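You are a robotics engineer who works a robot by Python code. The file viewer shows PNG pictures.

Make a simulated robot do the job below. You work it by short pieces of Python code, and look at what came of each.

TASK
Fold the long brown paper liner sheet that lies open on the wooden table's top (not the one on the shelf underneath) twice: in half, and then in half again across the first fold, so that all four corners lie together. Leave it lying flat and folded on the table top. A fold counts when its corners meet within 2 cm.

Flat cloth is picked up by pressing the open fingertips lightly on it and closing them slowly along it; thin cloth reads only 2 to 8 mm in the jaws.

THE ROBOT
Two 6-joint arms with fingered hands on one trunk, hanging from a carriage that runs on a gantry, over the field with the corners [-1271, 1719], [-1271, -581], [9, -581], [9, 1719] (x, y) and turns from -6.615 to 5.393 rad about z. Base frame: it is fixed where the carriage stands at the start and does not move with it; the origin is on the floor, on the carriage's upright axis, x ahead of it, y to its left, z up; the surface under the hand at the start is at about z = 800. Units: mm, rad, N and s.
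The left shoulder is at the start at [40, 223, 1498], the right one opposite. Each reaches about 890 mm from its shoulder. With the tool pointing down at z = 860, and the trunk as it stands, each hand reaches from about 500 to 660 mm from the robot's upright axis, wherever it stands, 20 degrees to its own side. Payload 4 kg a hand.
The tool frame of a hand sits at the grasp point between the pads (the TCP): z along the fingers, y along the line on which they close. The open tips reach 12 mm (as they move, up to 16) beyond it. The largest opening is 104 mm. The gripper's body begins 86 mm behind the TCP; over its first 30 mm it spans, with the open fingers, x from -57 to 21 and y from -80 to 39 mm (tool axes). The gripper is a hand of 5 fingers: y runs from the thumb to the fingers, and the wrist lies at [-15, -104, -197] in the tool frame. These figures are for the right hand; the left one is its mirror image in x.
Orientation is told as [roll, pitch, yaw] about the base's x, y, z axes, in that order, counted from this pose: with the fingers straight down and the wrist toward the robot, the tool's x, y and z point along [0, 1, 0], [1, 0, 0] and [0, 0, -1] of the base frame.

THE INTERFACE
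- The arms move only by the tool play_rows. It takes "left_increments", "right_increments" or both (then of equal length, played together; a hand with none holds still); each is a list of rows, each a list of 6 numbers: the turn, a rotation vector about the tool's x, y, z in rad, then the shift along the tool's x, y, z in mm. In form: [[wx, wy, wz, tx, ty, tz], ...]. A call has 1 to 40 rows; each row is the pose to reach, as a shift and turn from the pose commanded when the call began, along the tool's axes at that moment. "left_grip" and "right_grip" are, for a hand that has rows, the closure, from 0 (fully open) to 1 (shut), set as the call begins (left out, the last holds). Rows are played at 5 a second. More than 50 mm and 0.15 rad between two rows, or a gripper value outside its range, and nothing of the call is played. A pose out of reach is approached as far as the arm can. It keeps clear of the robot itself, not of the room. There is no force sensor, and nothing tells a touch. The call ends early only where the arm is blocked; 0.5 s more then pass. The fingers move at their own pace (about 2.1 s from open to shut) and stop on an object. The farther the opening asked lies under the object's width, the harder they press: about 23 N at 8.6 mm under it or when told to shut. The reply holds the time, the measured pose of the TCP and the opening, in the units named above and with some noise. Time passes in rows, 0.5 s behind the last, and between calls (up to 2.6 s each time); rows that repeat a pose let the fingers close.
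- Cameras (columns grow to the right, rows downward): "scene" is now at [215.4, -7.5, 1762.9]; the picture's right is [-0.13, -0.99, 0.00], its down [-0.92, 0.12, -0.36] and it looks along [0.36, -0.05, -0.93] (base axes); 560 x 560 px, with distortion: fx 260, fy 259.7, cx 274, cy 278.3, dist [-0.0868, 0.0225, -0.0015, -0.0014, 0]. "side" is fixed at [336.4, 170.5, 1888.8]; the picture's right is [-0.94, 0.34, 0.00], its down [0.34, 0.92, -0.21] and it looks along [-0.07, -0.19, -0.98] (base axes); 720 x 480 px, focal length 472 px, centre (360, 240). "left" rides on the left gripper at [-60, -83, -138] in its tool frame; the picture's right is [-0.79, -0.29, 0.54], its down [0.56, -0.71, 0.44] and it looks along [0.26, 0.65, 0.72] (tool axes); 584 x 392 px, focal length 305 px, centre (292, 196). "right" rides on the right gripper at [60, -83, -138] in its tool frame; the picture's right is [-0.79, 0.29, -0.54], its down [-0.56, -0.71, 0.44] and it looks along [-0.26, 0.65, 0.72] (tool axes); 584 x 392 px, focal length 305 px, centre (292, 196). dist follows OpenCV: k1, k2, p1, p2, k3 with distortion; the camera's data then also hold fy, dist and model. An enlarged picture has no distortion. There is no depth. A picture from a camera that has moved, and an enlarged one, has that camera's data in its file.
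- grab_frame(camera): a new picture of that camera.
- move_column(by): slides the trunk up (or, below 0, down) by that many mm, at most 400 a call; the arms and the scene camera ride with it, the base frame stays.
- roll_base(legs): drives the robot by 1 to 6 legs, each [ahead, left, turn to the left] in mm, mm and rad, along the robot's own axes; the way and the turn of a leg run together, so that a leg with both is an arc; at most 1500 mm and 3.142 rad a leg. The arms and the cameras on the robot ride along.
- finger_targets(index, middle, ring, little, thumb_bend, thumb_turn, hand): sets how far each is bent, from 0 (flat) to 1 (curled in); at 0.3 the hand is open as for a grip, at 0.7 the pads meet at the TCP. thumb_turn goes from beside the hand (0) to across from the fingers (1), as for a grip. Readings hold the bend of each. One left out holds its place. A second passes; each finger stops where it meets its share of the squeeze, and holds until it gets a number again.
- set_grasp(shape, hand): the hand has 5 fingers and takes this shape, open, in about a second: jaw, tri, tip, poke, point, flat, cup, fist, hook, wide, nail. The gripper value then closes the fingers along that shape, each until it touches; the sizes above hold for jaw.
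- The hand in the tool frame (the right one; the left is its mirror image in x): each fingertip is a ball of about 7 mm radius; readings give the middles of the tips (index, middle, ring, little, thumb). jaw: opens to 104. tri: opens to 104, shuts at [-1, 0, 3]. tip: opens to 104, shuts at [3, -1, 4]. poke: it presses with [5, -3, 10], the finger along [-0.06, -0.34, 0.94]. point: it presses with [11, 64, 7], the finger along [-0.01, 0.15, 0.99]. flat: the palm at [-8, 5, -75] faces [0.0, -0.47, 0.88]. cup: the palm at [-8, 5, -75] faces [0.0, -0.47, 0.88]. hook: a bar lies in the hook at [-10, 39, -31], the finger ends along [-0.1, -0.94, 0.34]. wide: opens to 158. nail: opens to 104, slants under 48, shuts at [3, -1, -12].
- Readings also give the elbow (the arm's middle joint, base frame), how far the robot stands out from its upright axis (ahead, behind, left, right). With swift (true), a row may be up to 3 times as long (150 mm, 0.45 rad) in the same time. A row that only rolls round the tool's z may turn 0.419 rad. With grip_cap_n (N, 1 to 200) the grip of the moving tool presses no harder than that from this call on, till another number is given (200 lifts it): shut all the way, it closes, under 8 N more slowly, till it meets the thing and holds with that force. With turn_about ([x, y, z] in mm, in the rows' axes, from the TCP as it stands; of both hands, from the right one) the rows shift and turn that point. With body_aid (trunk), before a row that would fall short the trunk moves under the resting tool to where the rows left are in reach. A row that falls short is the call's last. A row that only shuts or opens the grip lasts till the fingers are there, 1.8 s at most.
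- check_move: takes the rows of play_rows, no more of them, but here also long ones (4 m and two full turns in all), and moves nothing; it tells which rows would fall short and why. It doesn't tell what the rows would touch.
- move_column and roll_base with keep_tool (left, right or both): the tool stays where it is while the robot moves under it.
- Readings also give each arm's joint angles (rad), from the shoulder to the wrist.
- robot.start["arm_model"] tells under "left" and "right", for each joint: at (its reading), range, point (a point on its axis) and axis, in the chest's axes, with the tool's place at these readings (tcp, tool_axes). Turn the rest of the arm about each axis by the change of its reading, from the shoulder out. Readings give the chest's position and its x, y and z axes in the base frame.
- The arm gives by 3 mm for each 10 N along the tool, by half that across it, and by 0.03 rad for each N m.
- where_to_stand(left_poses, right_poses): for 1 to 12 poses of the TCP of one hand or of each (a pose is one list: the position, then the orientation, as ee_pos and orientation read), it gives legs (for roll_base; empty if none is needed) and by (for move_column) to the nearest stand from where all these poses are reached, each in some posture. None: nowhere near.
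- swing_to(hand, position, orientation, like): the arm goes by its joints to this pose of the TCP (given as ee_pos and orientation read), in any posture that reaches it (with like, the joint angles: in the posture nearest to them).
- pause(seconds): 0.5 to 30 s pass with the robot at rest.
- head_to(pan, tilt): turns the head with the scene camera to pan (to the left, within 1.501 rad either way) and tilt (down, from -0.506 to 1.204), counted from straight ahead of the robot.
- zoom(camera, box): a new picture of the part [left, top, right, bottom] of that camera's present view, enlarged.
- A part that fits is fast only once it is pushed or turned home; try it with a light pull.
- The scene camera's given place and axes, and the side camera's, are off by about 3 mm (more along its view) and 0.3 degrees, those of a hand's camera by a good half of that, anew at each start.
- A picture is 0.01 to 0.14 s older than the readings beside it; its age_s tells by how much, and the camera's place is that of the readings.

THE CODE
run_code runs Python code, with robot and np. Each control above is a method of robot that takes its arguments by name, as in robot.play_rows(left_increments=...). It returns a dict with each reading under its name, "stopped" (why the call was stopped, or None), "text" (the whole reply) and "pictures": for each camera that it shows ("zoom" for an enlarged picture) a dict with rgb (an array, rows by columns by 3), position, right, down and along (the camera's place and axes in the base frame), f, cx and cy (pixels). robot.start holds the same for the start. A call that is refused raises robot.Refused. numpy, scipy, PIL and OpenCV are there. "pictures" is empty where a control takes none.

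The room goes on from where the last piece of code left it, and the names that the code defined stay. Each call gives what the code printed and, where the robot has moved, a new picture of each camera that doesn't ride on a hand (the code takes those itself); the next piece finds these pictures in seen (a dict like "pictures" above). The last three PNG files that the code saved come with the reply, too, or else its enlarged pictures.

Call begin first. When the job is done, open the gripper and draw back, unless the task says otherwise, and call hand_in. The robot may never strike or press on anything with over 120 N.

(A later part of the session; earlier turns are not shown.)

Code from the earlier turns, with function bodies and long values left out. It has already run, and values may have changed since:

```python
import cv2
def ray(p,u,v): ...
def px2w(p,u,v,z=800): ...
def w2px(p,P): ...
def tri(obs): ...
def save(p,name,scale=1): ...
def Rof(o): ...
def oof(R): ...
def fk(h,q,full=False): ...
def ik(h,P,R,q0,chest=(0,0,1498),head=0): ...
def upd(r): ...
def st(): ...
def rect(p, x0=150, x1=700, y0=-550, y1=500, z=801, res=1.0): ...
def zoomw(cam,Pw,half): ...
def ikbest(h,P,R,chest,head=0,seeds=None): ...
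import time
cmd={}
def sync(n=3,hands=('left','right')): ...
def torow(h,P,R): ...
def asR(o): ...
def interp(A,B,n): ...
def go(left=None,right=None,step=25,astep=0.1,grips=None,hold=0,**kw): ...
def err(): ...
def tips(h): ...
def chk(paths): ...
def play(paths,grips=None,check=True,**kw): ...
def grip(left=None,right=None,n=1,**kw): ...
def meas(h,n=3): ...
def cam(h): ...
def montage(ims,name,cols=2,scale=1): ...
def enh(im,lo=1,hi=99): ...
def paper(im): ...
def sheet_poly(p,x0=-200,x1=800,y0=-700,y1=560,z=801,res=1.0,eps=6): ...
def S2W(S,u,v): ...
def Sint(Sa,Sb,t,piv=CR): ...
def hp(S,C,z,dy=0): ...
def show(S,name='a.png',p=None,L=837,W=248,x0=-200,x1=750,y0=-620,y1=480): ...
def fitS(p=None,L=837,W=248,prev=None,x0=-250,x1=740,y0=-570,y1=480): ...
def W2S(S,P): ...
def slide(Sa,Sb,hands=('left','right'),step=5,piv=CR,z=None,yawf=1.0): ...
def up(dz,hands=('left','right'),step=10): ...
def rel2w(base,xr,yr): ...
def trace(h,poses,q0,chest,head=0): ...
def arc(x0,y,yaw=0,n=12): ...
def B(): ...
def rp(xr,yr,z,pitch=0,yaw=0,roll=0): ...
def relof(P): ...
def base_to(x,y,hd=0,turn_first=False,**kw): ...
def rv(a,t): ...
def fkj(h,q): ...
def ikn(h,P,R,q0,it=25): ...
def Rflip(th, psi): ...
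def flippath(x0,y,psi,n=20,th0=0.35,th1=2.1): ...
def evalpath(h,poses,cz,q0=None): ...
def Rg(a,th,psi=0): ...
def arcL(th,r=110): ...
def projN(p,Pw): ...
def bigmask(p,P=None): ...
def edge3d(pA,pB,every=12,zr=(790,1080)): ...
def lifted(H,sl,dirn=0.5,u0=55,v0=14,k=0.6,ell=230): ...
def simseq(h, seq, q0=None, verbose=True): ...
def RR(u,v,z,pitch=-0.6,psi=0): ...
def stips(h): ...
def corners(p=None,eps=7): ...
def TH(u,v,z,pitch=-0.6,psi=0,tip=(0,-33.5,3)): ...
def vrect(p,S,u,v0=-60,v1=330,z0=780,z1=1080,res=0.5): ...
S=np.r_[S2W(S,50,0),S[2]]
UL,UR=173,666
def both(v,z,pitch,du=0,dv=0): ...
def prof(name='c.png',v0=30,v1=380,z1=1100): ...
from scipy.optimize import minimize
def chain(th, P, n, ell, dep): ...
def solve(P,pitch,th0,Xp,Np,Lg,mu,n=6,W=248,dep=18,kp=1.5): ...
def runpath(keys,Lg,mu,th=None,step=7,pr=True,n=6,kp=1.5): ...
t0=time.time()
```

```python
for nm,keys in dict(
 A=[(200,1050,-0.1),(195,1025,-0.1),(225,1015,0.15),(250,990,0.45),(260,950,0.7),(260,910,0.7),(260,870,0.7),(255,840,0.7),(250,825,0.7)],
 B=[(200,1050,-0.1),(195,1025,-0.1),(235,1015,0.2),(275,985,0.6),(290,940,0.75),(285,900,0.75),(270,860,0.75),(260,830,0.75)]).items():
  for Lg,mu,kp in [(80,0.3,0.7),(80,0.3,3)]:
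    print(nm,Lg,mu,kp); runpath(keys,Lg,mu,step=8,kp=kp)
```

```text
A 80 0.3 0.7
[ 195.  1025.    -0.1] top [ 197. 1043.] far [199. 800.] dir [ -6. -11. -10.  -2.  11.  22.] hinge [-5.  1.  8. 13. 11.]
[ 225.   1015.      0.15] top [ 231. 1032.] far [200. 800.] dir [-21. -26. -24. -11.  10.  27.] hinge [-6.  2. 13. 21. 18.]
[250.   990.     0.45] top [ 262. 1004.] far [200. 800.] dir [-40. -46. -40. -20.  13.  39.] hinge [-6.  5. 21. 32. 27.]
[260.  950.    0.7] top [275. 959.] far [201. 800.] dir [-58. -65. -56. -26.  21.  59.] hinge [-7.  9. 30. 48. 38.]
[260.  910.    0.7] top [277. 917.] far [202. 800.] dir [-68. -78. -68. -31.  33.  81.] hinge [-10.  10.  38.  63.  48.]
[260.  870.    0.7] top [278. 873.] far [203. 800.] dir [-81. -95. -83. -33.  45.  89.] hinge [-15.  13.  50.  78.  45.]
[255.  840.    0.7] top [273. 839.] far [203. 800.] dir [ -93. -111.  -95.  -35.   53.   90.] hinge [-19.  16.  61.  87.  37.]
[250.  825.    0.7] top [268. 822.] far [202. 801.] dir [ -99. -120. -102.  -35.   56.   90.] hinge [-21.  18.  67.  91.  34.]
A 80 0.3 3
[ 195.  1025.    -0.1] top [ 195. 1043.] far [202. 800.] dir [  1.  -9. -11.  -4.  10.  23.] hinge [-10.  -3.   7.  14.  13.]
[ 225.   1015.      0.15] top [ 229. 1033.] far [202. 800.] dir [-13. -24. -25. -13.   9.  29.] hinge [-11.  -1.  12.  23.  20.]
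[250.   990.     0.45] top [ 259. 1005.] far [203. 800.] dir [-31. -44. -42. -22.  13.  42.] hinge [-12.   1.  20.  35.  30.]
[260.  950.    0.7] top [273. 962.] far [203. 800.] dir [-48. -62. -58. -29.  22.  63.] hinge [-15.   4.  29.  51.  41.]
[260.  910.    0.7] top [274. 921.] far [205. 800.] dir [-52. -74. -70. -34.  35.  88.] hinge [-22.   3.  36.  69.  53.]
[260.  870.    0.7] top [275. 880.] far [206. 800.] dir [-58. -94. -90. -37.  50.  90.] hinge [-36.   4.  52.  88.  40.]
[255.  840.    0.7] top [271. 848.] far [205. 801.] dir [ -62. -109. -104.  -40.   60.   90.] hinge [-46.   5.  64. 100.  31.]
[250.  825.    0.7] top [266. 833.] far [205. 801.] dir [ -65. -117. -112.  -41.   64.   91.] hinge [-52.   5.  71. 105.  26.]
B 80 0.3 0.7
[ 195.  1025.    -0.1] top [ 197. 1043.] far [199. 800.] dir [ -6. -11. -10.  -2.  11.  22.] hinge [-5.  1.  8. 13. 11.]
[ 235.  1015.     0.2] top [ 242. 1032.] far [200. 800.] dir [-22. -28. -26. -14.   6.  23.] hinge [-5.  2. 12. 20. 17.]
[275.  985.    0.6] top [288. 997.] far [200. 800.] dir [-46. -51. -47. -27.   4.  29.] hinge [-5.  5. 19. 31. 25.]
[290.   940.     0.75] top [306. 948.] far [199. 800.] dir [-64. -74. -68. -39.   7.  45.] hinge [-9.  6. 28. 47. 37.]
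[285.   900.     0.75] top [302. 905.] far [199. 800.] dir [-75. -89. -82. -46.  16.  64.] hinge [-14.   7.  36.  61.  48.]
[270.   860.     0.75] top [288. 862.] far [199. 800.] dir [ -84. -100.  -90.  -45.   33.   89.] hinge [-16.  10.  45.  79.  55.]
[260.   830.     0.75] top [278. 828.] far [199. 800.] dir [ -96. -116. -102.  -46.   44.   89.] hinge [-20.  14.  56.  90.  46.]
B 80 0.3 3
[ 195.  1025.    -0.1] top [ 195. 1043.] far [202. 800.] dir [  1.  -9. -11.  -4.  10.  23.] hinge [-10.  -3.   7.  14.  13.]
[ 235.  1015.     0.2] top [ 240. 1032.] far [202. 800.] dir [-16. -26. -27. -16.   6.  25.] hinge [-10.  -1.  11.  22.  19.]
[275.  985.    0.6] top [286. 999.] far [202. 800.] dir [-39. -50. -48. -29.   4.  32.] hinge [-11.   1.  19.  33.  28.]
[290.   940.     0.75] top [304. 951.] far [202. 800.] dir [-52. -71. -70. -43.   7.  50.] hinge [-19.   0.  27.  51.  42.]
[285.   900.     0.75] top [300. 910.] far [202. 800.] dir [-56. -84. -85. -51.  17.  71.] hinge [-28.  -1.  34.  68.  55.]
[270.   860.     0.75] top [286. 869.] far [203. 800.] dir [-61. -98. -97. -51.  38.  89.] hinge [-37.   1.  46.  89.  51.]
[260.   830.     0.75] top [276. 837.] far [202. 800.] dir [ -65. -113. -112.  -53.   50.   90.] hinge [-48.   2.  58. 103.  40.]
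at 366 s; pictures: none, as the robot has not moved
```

```python
for nm,keys in dict(
 C=[(200,1050,-0.1),(195,1025,-0.1),(205,1010,0.2),(205,985,0.5),(200,950,0.7),(190,910,0.75),(182,870,0.75),(180,840,0.75),(180,822,0.75)],
 D=[(200,1050,-0.1),(195,1025,-0.1),(205,1010,0.25),(200,985,0.6),(185,950,0.8),(170,910,0.85),(165,870,0.85),(170,840,0.85),(178,822,0.85)]).items():
  for Lg,mu,kp in [(80,0.3,0.7),(80,0.3,3),(80,0.3,0.1)]:
    print(nm,Lg,mu,kp); runpath(keys,Lg,mu,step=8,kp=kp)
```

```text
C 80 0.3 0.7
[ 195.  1025.    -0.1] top [ 197. 1043.] far [199. 800.] dir [ -6. -11. -10.  -2.  11.  22.] hinge [-5.  1.  8. 13. 11.]
[ 205.  1010.     0.2] top [ 212. 1027.] far [200. 800.] dir [-22. -26. -21.  -5.  20.  39.] hinge [-4.  5. 16. 24. 20.]
[205.  985.    0.5] top [216. 999.] far [201. 800.] dir [-37. -38. -28.  -3.  32.  60.] hinge [-1. 10. 25. 36. 28.]
[200.  950.    0.7] top [207. 967.] far [301. 801.] dir [-22.  -8.  12.  40.  70.  90.] hinge [14. 20. 28. 30. 20.]
[190.   910.     0.75] top [196. 927.] far [329. 801.] dir [-21.   1.  36.  72.  90.  90.] hinge [22. 35. 36. 18.  1.]
[182.   870.     0.75] top [183. 888.] far [367. 801.] dir [-4. 34. 74. 90. 90. 90.] hinge [38. 40. 16.  0. -0.]
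[180.   840.     0.75] top [175. 857.] far [390. 801.] dir [17. 66. 90. 90. 90. 90.] hinge [48. 24.  1. -0.  0.]
[180.   822.     0.75] top [170. 837.] far [400. 801.] dir [35. 87. 91. 90. 90. 90.] hinge [52.  4. -1. -0.  0.]
C 80 0.3 3
[ 195.  1025.    -0.1] top [ 195. 1043.] far [202. 800.] dir [  1.  -9. -11.  -4.  10.  23.] hinge [-10.  -3.   7.  14.  13.]
[ 205.  1010.     0.2] top [ 210. 1027.] far [203. 800.] dir [-16. -24. -22.  -6.  20.  41.] hinge [-8.  2. 16. 26. 22.]
[205.  985.    0.5] top [ 215. 1000.] far [204. 800.] dir [-32. -37. -29.  -4.  33.  62.] hinge [-5.  8. 25. 37. 29.]
[200.  950.    0.7] top [210. 965.] far [282. 801.] dir [-34. -17.   5.  35.  68.  90.] hinge [17. 22. 30. 33. 21.]
[190.   910.     0.75] top [201. 924.] far [303. 801.] dir [-39. -16.  25.  70.  90.  90.] hinge [23. 42. 45. 20.  1.]
[182.   870.     0.75] top [192. 885.] far [343. 801.] dir [-35.  14.  75.  90.  90.  90.] hinge [49. 61. 15. -0. -0.]
[180.   840.     0.75] top [188. 856.] far [372. 801.] dir [-26.  63.  91.  90.  90.  90.] hinge [89. 28. -0. -0.  0.]
[180.   822.     0.75] top [187. 839.] far [378. 801.] dir [-23.  89.  92.  90.  90.  90.] hinge [111.   3.  -2.  -0.   0.]
C 80 0.3 0.1
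[ 195.  1025.    -0.1] top [ 199. 1043.] far [197. 800.] dir [-12. -12.  -9.  -0.  11.  21.] hinge [-0.  4.  8. 12. 10.]
[ 205.  1010.     0.2] top [ 213. 1026.] far [198. 800.] dir [-28. -27. -20.  -3.  19.  37.] hinge [ 1.  7. 16. 23. 18.]
[205.  985.    0.5] top [217. 998.] far [199. 800.] dir [-42. -39. -28.  -3.  31.  58.] hinge [ 2. 12. 25. 34. 26.]
[200.  950.    0.7] top [201. 968.] far [325. 801.] dir [-2.  5. 20. 43. 70. 88.] hinge [ 7. 15. 23. 26. 19.]
[190.   910.     0.75] top [187. 928.] far [356. 801.] dir [ 9. 20. 42. 68. 88. 90.] hinge [11. 21. 26. 20.  2.]
[182.   870.     0.75] top [173. 885.] far [385. 801.] dir [31. 45. 66. 86. 90. 90.] hinge [14. 22. 19.  5.  0.]
[180.   840.     0.75] top [166. 852.] far [400. 801.] dir [50. 64. 81. 90. 90. 90.] hinge [14. 17.  8.  0. -0.]
[180.   822.     0.75] top [164. 830.] far [406. 801.] dir [62. 76. 89. 90. 90. 90.] hinge [14. 13.  1. -0.  0.]
D 80 0.3 0.7
[ 195.  1025.    -0.1] top [ 197. 1043.] far [199. 800.] dir [ -6. -11. -10.  -2.  11.  22.] hinge [-5.  1.  8. 13. 11.]
[ 205.   1010.      0.25] top [ 212. 1027.] far [200. 800.] dir [-23. -26. -20.  -4.  20.  39.] hinge [-3.  6. 16. 24. 19.]
[200.  985.    0.6] top [211. 999.] far [202. 800.] dir [-38. -37. -26.  -1.  34.  61.] hinge [ 1. 11. 25. 35. 27.]
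[185.  950.    0.8] top [193. 966.] far [281. 801.] dir [-25. -10.  10.  39.  70.  90.] hinge [15. 21. 29. 31. 20.]
[170.   910.     0.85] top [178. 926.] far [302. 801.] dir [-27.  -4.  34.  72.  90.  90.] hinge [23. 37. 38. 18.  1.]
[165.   870.     0.85] top [167. 888.] far [348. 801.] dir [-8. 32. 74. 90. 90. 90.] hinge [40. 42. 16.  0. -0.]
[170.   840.     0.85] top [165. 857.] far [379. 801.] dir [15. 66. 90. 90. 90. 90.] hinge [51. 24.  0. -0.  0.]
[178.   822.     0.85] top [168. 837.] far [397. 801.] dir [32. 87. 91. 90. 90. 90.] hinge [55.  4. -1. -0.  0.]
D 80 0.3 3
[ 195.  1025.    -0.1] top [ 195. 1043.] far [202. 800.] dir [  1.  -9. -11.  -4.  10.  23.] hinge [-10.  -3.   7.  14.  13.]
[ 205.   1010.      0.25] top [ 211. 1027.] far [203. 800.] dir [-18. -25. -21.  -5.  20.  41.] hinge [-7.  3. 16. 25. 21.]
[200.  985.    0.6] top [ 211. 1000.] far [205. 800.] dir [-36. -36. -25.  -0.  35.  62.] hinge [ 0. 11. 25. 35. 27.]
[185.  950.    0.8] top [196. 964.] far [259. 801.] dir [-39. -21.   2.  33.  67.  90.] hinge [18. 23. 31. 34. 23.]
[170.   910.     0.85] top [183. 923.] far [270. 801.] dir [-46. -25.  18.  67.  90.  90.] hinge [21. 43. 49. 23.  1.]
[165.   870.     0.85] top [177. 883.] far [314. 801.] dir [-44.   2.  74.  91.  90.  90.] hinge [46. 71. 17. -0. -0.]
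[170.   840.     0.85] top [180. 855.] far [359. 801.] dir [-33.  61.  91.  91.  90.  90.] hinge [93. 30. -0. -0.  0.]
[178.   822.     0.85] top [186. 838.] far [374. 801.] dir [-27.  88.  92.  90.  90.  90.] hinge [115.   4.  -2.  -0.   0.]
D 80 0.3 0.1
[ 195.  1025.    -0.1] top [ 199. 1043.] far [197. 800.] dir [-12. -12.  -9.  -0.  11.  21.] hinge [-0.  4.  8. 12. 10.]
[ 205.   1010.      0.25] top [ 213. 1026.] far [198. 800.] dir [-28. -27. -20.  -3.  19.  37.] hinge [ 1.  8. 16. 23. 18.]
[200.  985.    0.6] top [212. 999.] far [199. 800.] dir [-41. -38. -26.  -1.  33.  59.] hinge [ 3. 12. 25. 34. 26.]
[185.  950.    0.8] top [186. 968.] far [309. 801.] dir [-3.  4. 20. 43. 70. 88.] hinge [ 8. 15. 23. 26. 19.]
[170.   910.     0.85] top [167. 928.] far [336. 801.] dir [ 8. 20. 42. 68. 88. 90.] hinge [12. 22. 27. 20.  2.]
[165.   870.     0.85] top [156. 886.] far [367. 801.] dir [30. 44. 67. 86. 90. 90.] hinge [14. 22. 19.  4.  0.]
[170.   840.     0.85] top [156. 852.] far [390. 801.] dir [49. 64. 82. 90. 90. 90.] hinge [15. 17.  8.  0. -0.]
[178.   822.     0.85] top [162. 830.] far [404. 801.] dir [62. 76. 89. 90. 90. 90.] hinge [14. 13.  1. -0.  0.]
at 366 s; pictures: none, as the robot has not moved
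```

```python
paths=dict(
 E=[(200,1050,-0.1),(195,1025,-0.1),(215,1012,0.15),(230,985,0.4),(235,950,0.6),(230,910,0.65),(218,870,0.65),(205,845,0.65),(192,825,0.65),(184,812,0.65)],
 F=[(200,1050,-0.1),(195,1025,-0.1),(220,1012,0.15),(240,985,0.35),(245,950,0.45),(243,910,0.45),(235,870,0.45),(225,840,0.45),(215,815,0.45),(184,812,0.45)])
for nm,keys in paths.items():
  for Lg,mu,kp in [(80,0.3,0.7),(80,0.3,3),(80,0.3,0.15),(65,0.3,0.7),(80,0.22,0.7)]:
    print(nm,Lg,mu,kp)
    import io,contextlib
    f=io.StringIO()
    with contextlib.redirect_stdout(f): runpath(keys,Lg,mu,step=8,kp=kp)
    print('\n'.join(f.getvalue().split('\n')[3:-1]))
```

```text
E 80 0.3 0.7
[235.  950.    0.6] top [249. 961.] far [202. 800.] dir [-53. -58. -48. -16.  34.  73.] hinge [-6. 10. 32. 50. 39.]
[230.   910.     0.65] top [235. 927.] far [374. 801.] dir [-16.   5.  38.  72.  90.  90.] hinge [21. 33. 34. 18.  1.]
[218.   870.     0.65] top [218. 888.] far [405. 801.] dir [ 0. 35. 73. 90. 90. 90.] hinge [35. 38. 17.  0. -0.]
[205.   845.     0.65] top [200. 862.] far [412. 801.] dir [15. 59. 89. 90. 90. 90.] hinge [43. 31.  1. -0.  0.]
[192.   825.     0.65] top [181. 839.] far [413. 801.] dir [40. 81. 90. 90. 90. 90.] hinge [42.  9. -0. -0.  0.]
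[184.   812.     0.65] top [168. 821.] far [411. 801.] dir [60. 90. 90. 90. 90. 90.] hinge [30.  0. -0. -0.  0.]
E 80 0.3 3
[235.  950.    0.6] top [247. 963.] far [205. 800.] dir [-42. -55. -50. -18.  35.  77.] hinge [-14.   6.  31.  53.  42.]
[230.   910.     0.65] top [240. 925.] far [354. 801.] dir [-33.  -9.  30.  72.  90.  90.] hinge [23. 39. 41. 18.  0.]
[218.   870.     0.65] top [226. 886.] far [385. 801.] dir [-28.  20.  76.  90.  90.  90.] hinge [48. 55. 15. -0. -0.]
[205.   845.     0.65] top [212. 862.] far [396. 801.] dir [-22.  56.  90.  91.  90.  90.] hinge [78. 34.  0. -1.  0.]
[192.   825.     0.65] top [194. 843.] far [397. 801.] dir [-5. 87. 91. 90. 90. 90.] hinge [92.  4. -1. -0.  0.]
[184.   812.     0.65] top [179. 829.] far [396. 801.] dir [ 16. 104.  92.  90.  90.  90.] hinge [ 88. -11.  -2.   0.   0.]
E 80 0.3 0.15
[235.  950.    0.6] top [251. 959.] far [199. 800.] dir [-61. -61. -47. -14.  33.  69.] hinge [ 1. 14. 33. 47. 36.]
[230.   910.     0.65] top [247. 915.] far [202. 800.] dir [-75. -73. -54.  -9.  52.  89.] hinge [ 2. 19. 45. 61. 37.]
[218.   870.     0.65] top [236. 868.] far [203. 801.] dir [-97. -92. -60.   6.  73.  90.] hinge [ 4. 32. 66. 66. 18.]
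[205.   845.     0.65] top [222. 839.] far [203. 801.] dir [-109. -103.  -61.   20.   86.   91.] hinge [ 6. 41. 82. 65.  5.]
[192.   825.     0.65] top [207. 815.] far [203. 801.] dir [-123. -114.  -62.   33.   89.   91.] hinge [ 8. 52. 95. 56.  2.]
[184.   812.     0.65] top [198. 801.] far [203. 801.] dir [-129. -123.  -66.   40.   90.   91.] hinge [  5.  58. 106.  50.   1.]
E 65 0.3 0.7
[235.  950.    0.6] top [242. 967.] far [322. 801.] dir [-23. -15.   3.  35.  72.  90.] hinge [ 9. 18. 32. 37. 18.]
[230.   910.     0.65] top [240. 925.] far [341. 801.] dir [-34. -19.  21.  73.  90.  90.] hinge [15. 40. 51. 17.  0.]
[218.   870.     0.65] top [221. 888.] far [397. 801.] dir [-10.  27.  77.  90.  90.  90.] hinge [37. 49. 14. -0. -0.]
[205.   845.     0.65] top [202. 863.] far [410. 801.] dir [11. 59. 90. 90. 90. 90.] hinge [48. 31.  0. -0.  0.]
[192.   825.     0.65] top [181. 839.] far [412. 801.] dir [37. 82. 90. 90. 90. 90.] hinge [46.  8. -0. -0.  0.]
[184.   812.     0.65] top [168. 821.] far [411. 801.] dir [61. 90. 90. 90. 90. 90.] hinge [29.  0. -0. -0.  0.]
E 80 0.22 0.7
[235.  950.    0.6] top [240. 967.] far [349. 801.] dir [-15.  -1.  18.  43.  70.  88.] hinge [14. 19. 25. 27. 18.]
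[230.   910.     0.65] top [233. 928.] far [381. 801.] dir [-11.  11.  40.  70.  90.  90.] hinge [22. 29. 31. 19.  1.]
[218.   870.     0.65] top [217. 888.] far [408. 801.] dir [ 3. 37. 72. 90. 90. 90.] hinge [34. 35. 18.  1. -0.]
[205.   845.     0.65] top [200. 862.] far [413. 801.] dir [18. 59. 89. 90. 90. 90.] hinge [41. 30.  2. -0.  0.]
[192.   825.     0.65] top [180. 839.] far [413. 801.] dir [40. 81. 90. 90. 90. 90.] hinge [41.  9. -0. -0.  0.]
[184.   812.     0.65] top [168. 821.] far [411. 801.] dir [60. 90. 90. 90. 90. 90.] hinge [30.  0. -0. -0.  0.]
F 80 0.3 0.7
[245.   950.     0.45] top [259. 961.] far [201. 800.] dir [-51. -60. -53. -22.  29.  69.] hinge [-10.   8.  31.  51.  40.]
[243.   910.     0.45] top [259. 919.] far [204. 800.] dir [-61. -74. -62. -20.  47.  89.] hinge [-13.  11.  43.  67.  42.]
[235.   870.     0.45] top [253. 874.] far [205. 801.] dir [-77. -94. -74.  -9.  69.  90.] hinge [-17.  20.  65.  77.  22.]
[225.   840.     0.45] top [243. 840.] far [205. 801.] dir [ -89. -109.  -82.    1.   82.   91.] hinge [-20.  27.  83.  81.   9.]
[215.   815.     0.45] top [233. 812.] far [205. 801.] dir [-101. -122.  -90.    9.   89.   91.] hinge [-22.  32.  99.  80.   3.]
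[184.   812.     0.45] top [201. 807.] far [204. 801.] dir [-106. -123.  -68.   52.   90.   91.] hinge [-17.  55. 120.  38.   0.]
F 80 0.3 3
[245.   950.     0.45] top [256. 965.] far [204. 800.] dir [-36. -57. -55. -26.  29.  74.] hinge [-21.   1.  30.  55.  45.]
[243.   910.     0.45] top [255. 924.] far [210. 800.] dir [-41. -72. -68. -21.  54.  90.] hinge [-31.   4.  46.  75.  36.]
[235.   870.     0.45] top [248. 882.] far [211. 801.] dir [-48. -91. -81.  -9.  78.  91.] hinge [-44.  10.  72.  88.  13.]
[225.   840.     0.45] top [240. 851.] far [211. 801.] dir [ -54. -109.  -93.    3.   89.   91.] hinge [-55.  16.  96.  86.   3.]
[215.   815.     0.45] top [231. 824.] far [210. 801.] dir [ -60. -127. -109.    6.   89.   91.] hinge [-67.  17. 116.  83.   2.]
[184.   812.     0.45] top [200. 821.] far [209. 801.] dir [ -61. -123.  -79.   67.   91.   91.] hinge [-61.  44. 147.  24.  -1.]
F 80 0.3 0.15
[245.   950.     0.45] top [261. 958.] far [199. 800.] dir [-63. -63. -50. -19.  28.  64.] hinge [-1. 13. 32. 47. 36.]
[243.   910.     0.45] top [260. 915.] far [201. 800.] dir [-75. -75. -59. -19.  42.  87.] hinge [-1. 16. 40. 61. 45.]
[235.   870.     0.45] top [253. 868.] far [202. 801.] dir [-96. -95. -69. -10.  60.  90.] hinge [ 1. 26. 59. 71. 30.]
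[225.   840.     0.45] top [242. 833.] far [202. 801.] dir [-114. -112.  -78.   -5.   70.   90.] hinge [ 2. 34. 73. 75. 20.]
[215.   815.     0.45] top [229. 804.] far [201. 801.] dir [-129. -126.  -88.   -3.   75.   91.] hinge [ 3. 39. 84. 78. 16.]
[184.   812.     0.45] top [198. 801.] far [201. 801.] dir [-128. -124.  -68.   37.   89.   91.] hinge [  5.  56. 105.  52.   2.]
F 65 0.3 0.7
[245.   950.     0.45] top [252. 967.] far [331. 801.] dir [-21. -15.   2.  34.  73.  90.] hinge [ 6. 17. 33. 39. 17.]
[243.   910.     0.45] top [249. 927.] far [374. 801.] dir [-21.  -6.  31.  75.  90.  90.] hinge [15. 37. 44. 15.  0.]
[235.   870.     0.45] top [235. 888.] far [420. 801.] dir [-1. 32. 75. 90. 90. 90.] hinge [32. 43. 15.  0. -0.]
[225.   840.     0.45] top [218. 857.] far [436. 801.] dir [22. 65. 90. 90. 90. 90.] hinge [44. 25.  0. -0.  0.]
[215.   815.     0.45] top [201. 826.] far [440. 801.] dir [52. 90. 90. 90. 90. 90.] hinge [38.  0. -0. -0.  0.]
[184.   812.     0.45] top [168. 821.] far [411. 801.] dir [61. 90. 90. 90. 90. 90.] hinge [29.  0. -0. -0.  0.]
F 80 0.22 0.7
[245.   950.     0.45] top [259. 961.] far [203. 800.] dir [-50. -60. -52. -21.  30.  70.] hinge [-10.   8.  31.  51.  40.]
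[243.   910.     0.45] top [244. 928.] far [400. 801.] dir [-4. 14. 41. 70. 90. 90.] hinge [19. 26. 29. 20.  1.]
[235.   870.     0.45] top [232. 888.] far [428. 801.] dir [ 9. 39. 70. 90. 90. 90.] hinge [30. 32. 19.  1. -0.]
[225.   840.     0.45] top [217. 856.] far [438. 801.] dir [26. 64. 89. 90. 90. 90.] hinge [38. 25.  1. -0.  0.]
[215.   815.     0.45] top [201. 826.] far [440. 801.] dir [53. 89. 91. 90. 90. 90.] hinge [37.  1. -1. -0.  0.]
[184.   812.     0.45] top [168. 821.] far [411. 801.] dir [61. 90. 90. 90. 90. 90.] hinge [29.  1. -0. -0.  0.]
at 366 s; pictures: none, as the robot has not moved
```

```python
r=upd(robot.move_column(by=25,keep_tool='both')); sync()
b=S2W(S,418,-225); base_to(b[0],b[1],S[2],keep_tool='both'); st()
print([np.round(np.r_[W2S(S,cmd[h][0]),cmd[h][0][2]],1) for h in cmd])
UL,UR=171,668
go(**both(200,1048,-0.12),step=3,astep=0.04,hold=3)
save(zoomw('side',np.r_[S2W(S,418,200),900],200),'a.png')
go(**both(192,1022,-0.12),step=3,astep=0.04,hold=1)
prof('c.png'); save(zoomw('side',np.r_[S2W(S,418,200),900],200),'b.png')
```

```text
left [182.0, 119.4, 1046.4] [-0.004, 0.0, 0.561] w 0.0 q [-0.026, -0.122, 0.0, 2.229, -0.094, -1.555, -0.072]
right [443.7, -297.7, 1050.6] [0.0, -0.002, 0.559] w 0.0 q [-0.014, -0.147, 0.0, 2.232, -0.113, -1.569, -0.091]
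base [-48.0, -320.9, 0.558] chest [-50.5, -318.4, 1432.5] t 374.0
[array([ 171.4,  197.9, 1046.4]), array([ 663.8,  200.1, 1050.6])]
at 379 s; pictures: scene, side, a.png, c.png, b.png
```

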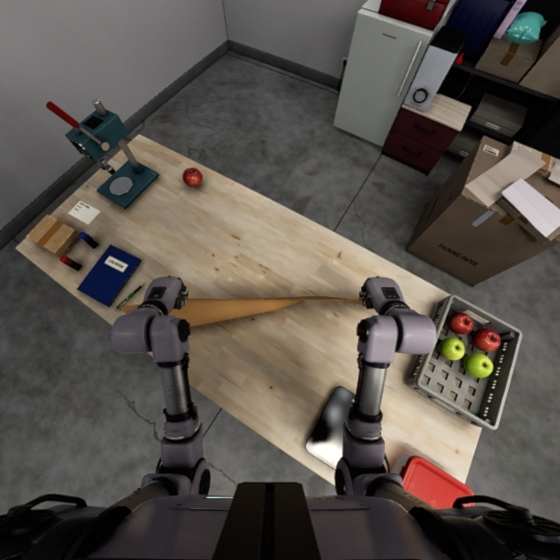

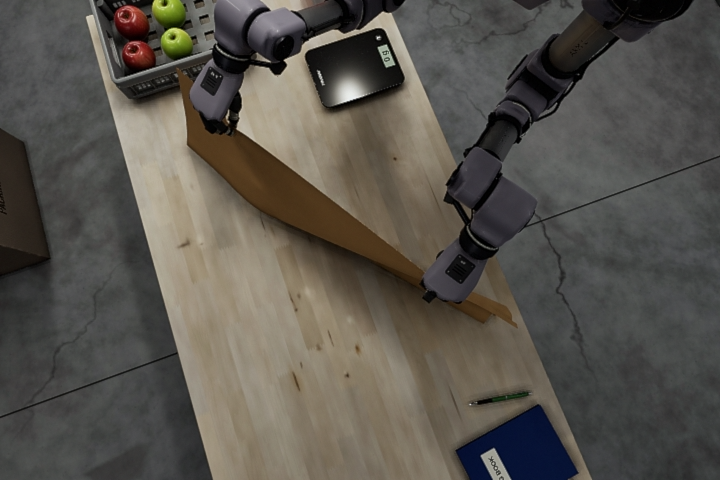

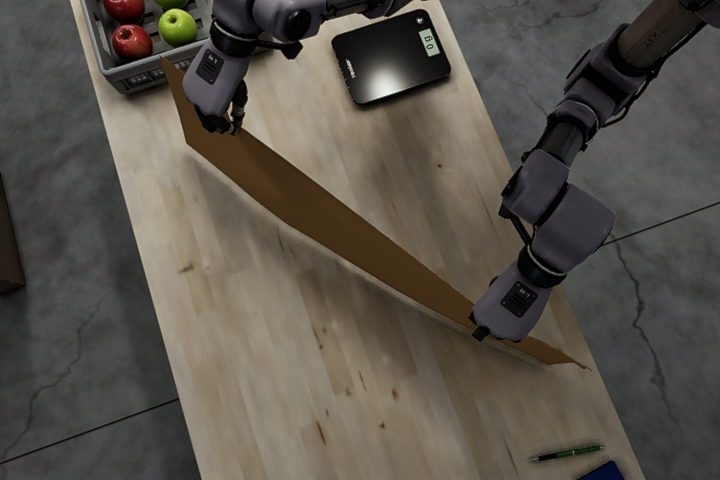

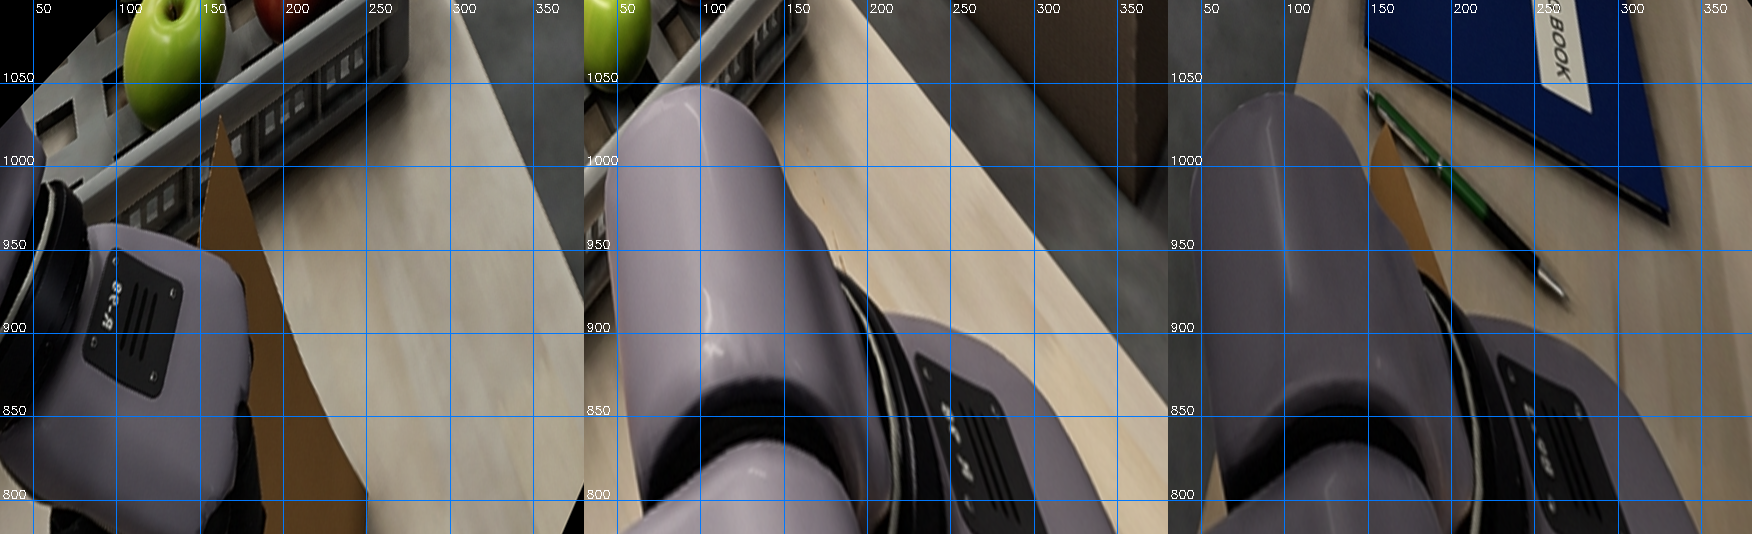

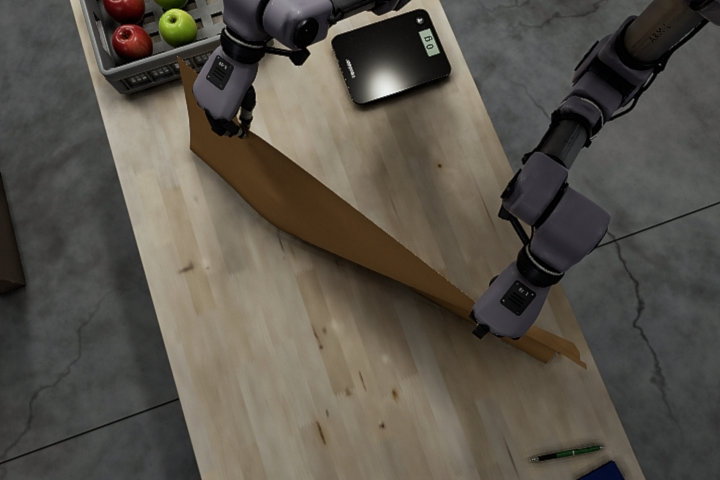

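```python
def srect(p,S,z=801,u0=-80,u1=920,v0=-40,v1=400,res=0.8,grid=True):
    us=np.arange(u0,u1,res); vs=np.arange(v1,v0,-res)
    V,U=np.meshgrid(vs,us,indexing='ij'); a=S[2]
    X=S[0]+U*np.sin(a)+V*np.cos(a); Y=S[1]-U*np.cos(a)+V*np.sin(a)
    uv=projN(p,np.stack([X,Y,np.full_like(X,z)],-1)).astype(np.float32)
    im=np.ascontiguousarray(cv2.remap(p['rgb'],uv[...,0],uv[...,1],cv2.INTER_CUBIC))
    if grid:
        ov=im.copy()
        for vv in range(int(np.ceil(v0/50))*50,int(v1),50):
            r_=int((v1-vv)/res); cv2.line(ov,(0,r_),(im.shape[1],r_),(0,120,255),1); cv2.putText(im,str(vv),(2,r_-2),0,0.4,(255,255,255),1); cv2.putText(ov,str(vv),(2,r_-2),0,0.4,(255,255,255),1)
        for uu in range(int(np.ceil(u0/100))*100,int(u1),100):
            c=int((uu-u0)/res); cv2.line(ov,(c,0),(c,im.shape[0]),(0,120,255),1); cv2.putText(im,str(uu),(c+2,12),0,0.4,(255,255,255),1); cv2.putText(ov,str(uu),(c+2,12),0,0.4,(255,255,255),1)
        im=cv2.addWeighted(im,0.55,ov,0.45,0)
    return im
def top(name='a.png',scene=True,**k):
    ims=[srect(zoomw('side',np.r_[S2W(S,418,170),850],200),S,**k)]
    if scene: ims.append(srect(cam('scene'),S,**k))
    montage(ims,name,cols=1)
top(); montage([cam('left'),cam('right')],'r.png')
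save(zoomw('side',np.r_[S2W(S,60,170),900],70),'b.png')
```

```text
at 379 s; pictures: a.png, r.png, b.png
```

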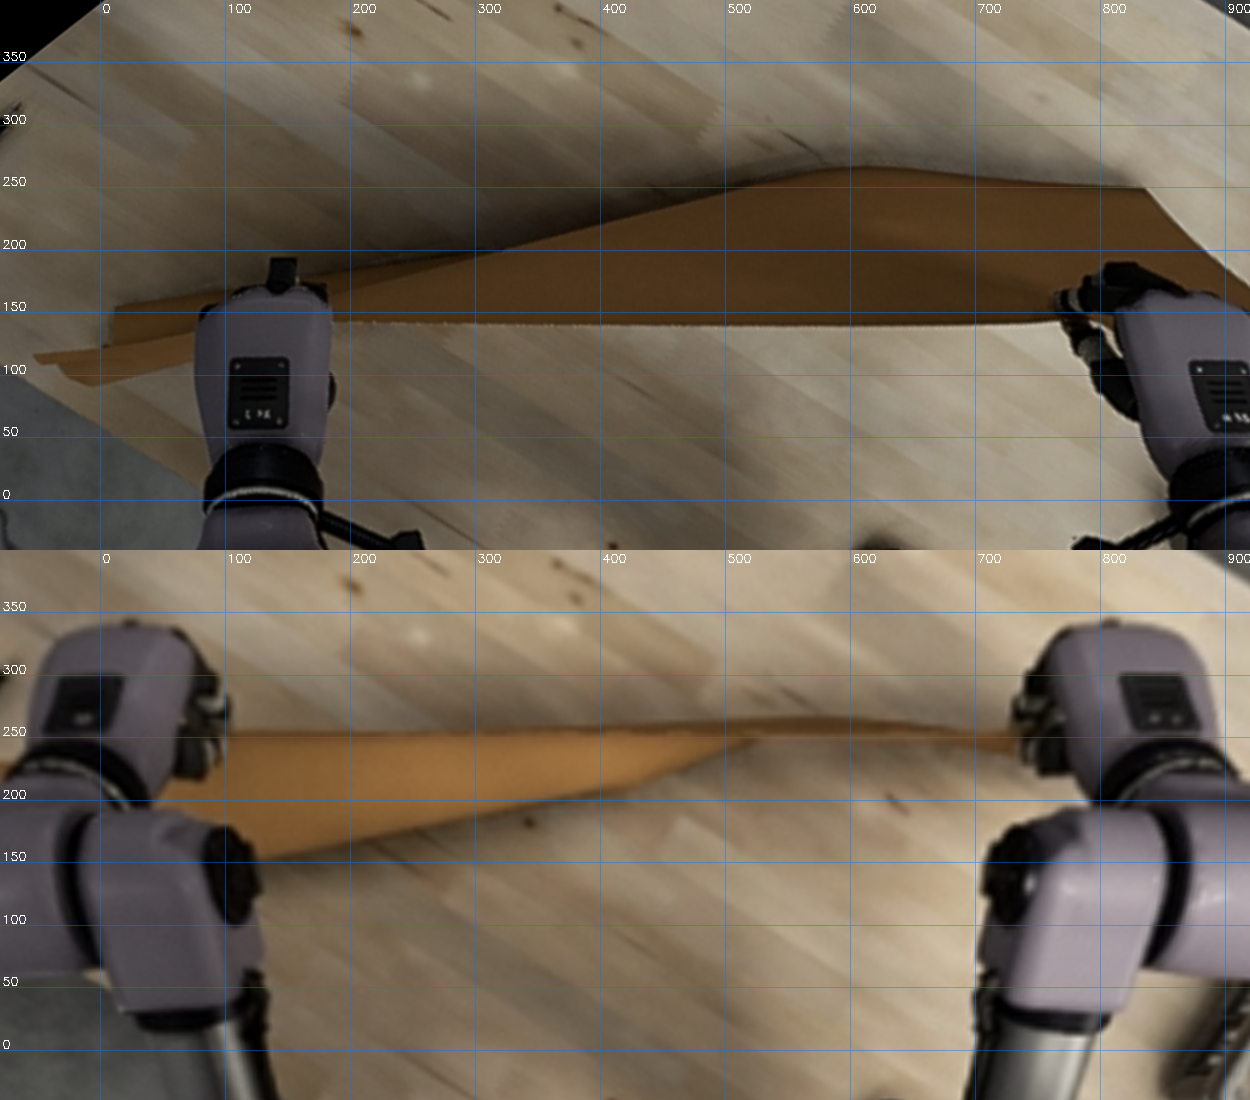

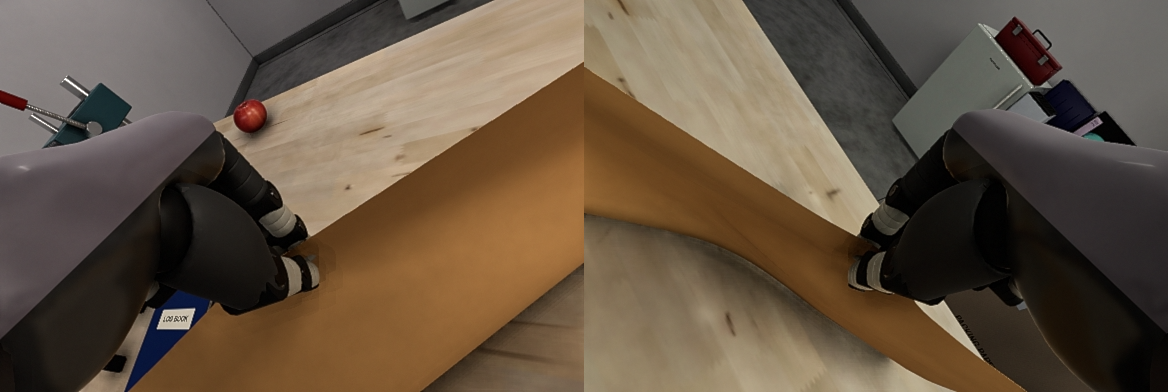

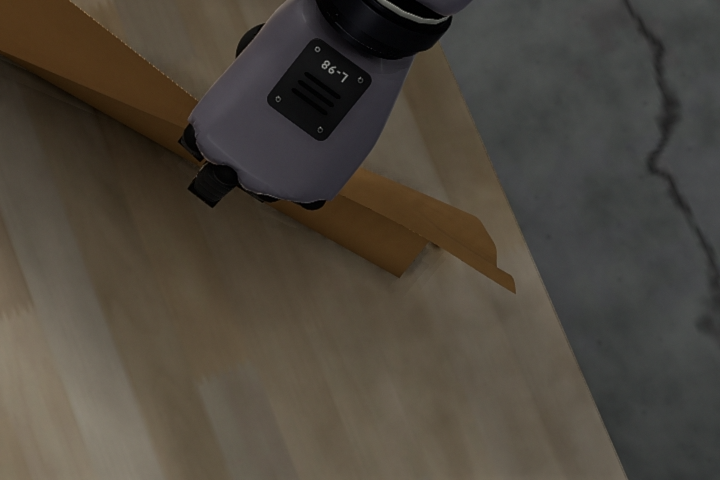

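```python
def both2(vl,zl,pl,vr,zr,pr,**k): go(left=RR(UL,vl,zl,pl),right=RR(UR,vr,zr,pr),**{'step':4,'astep':0.04,**k})
both2(205,1040,0.05,205,1045,0.15)
both2(225,1040,0.25,225,1045,0.5,hold=5)
top(z=812); montage([cam('left'),cam('right')],'r.png')
prof('c.png')
```

```text
at 385 s; pictures: scene, side, a.png, r.png, c.png
```

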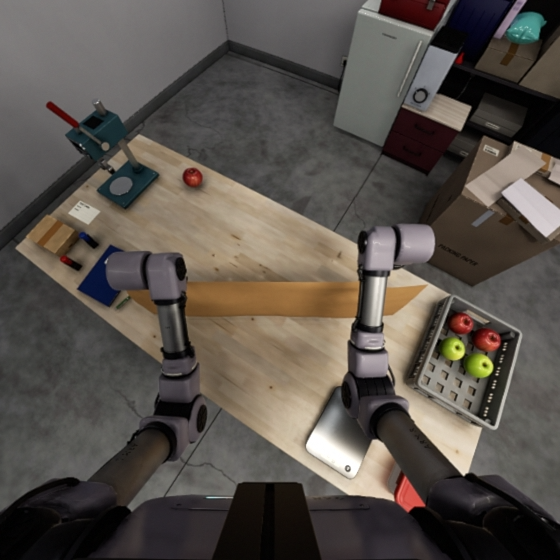

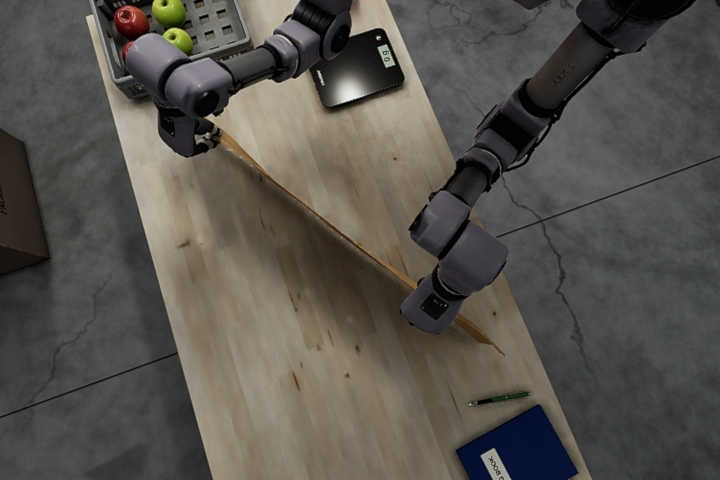

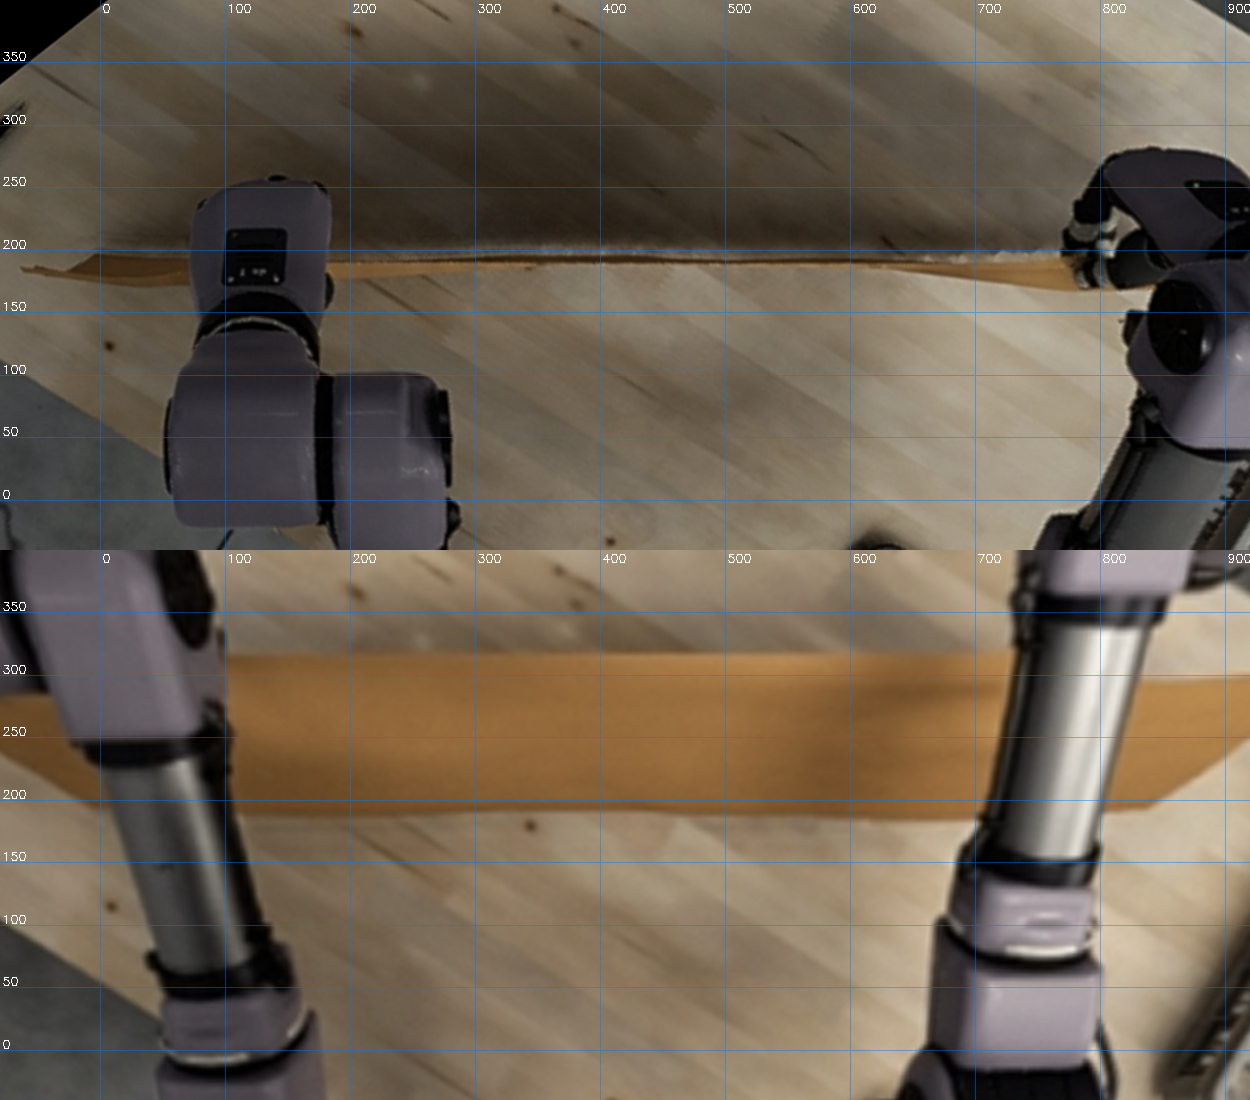

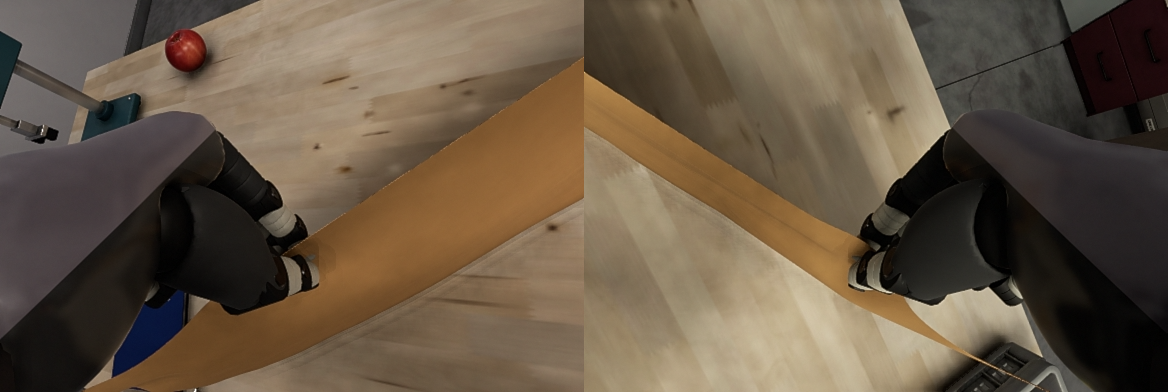

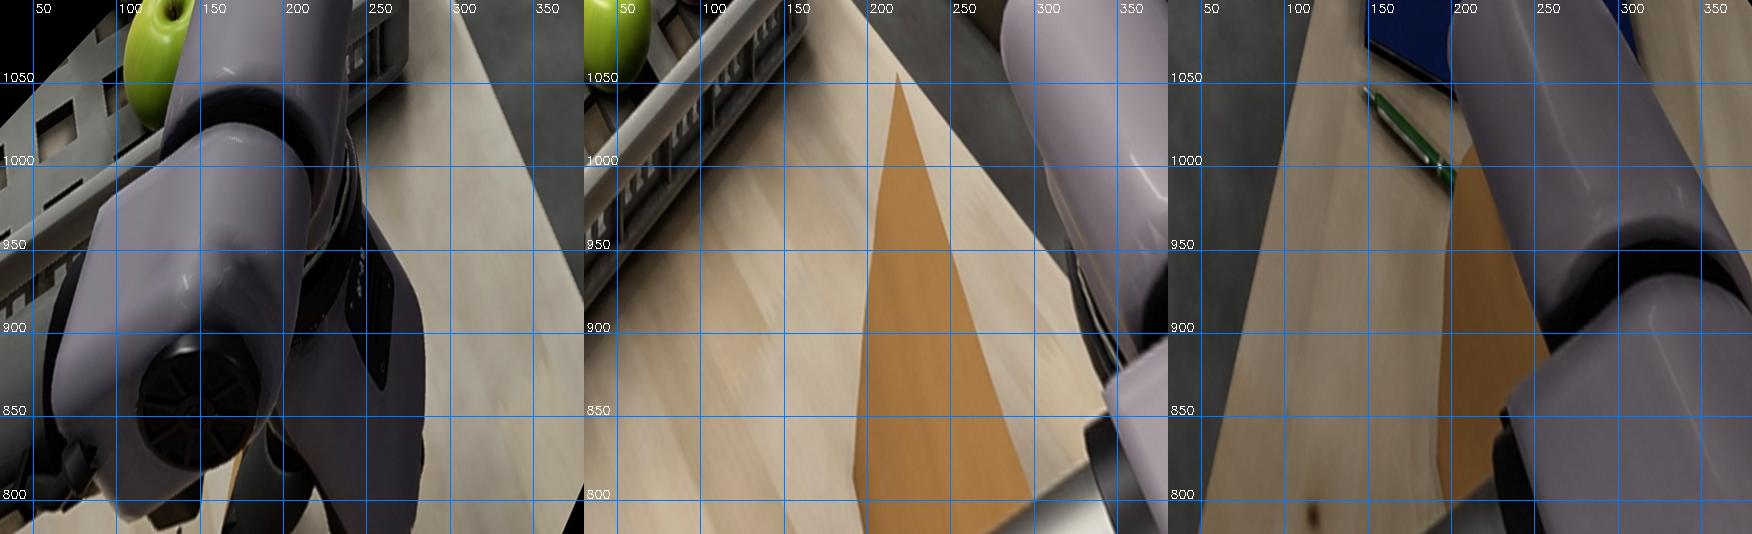

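```python
both2(227,1012,0.3,227,1017,0.55,step=2.5,hold=1)
top('b.png')
both2(240,985,0.45,240,990,0.65,step=3,hold=1)
top('a.png'); prof('c.png')
```

```text
at 391 s; pictures: scene, side, b.png, a.png, c.png
```

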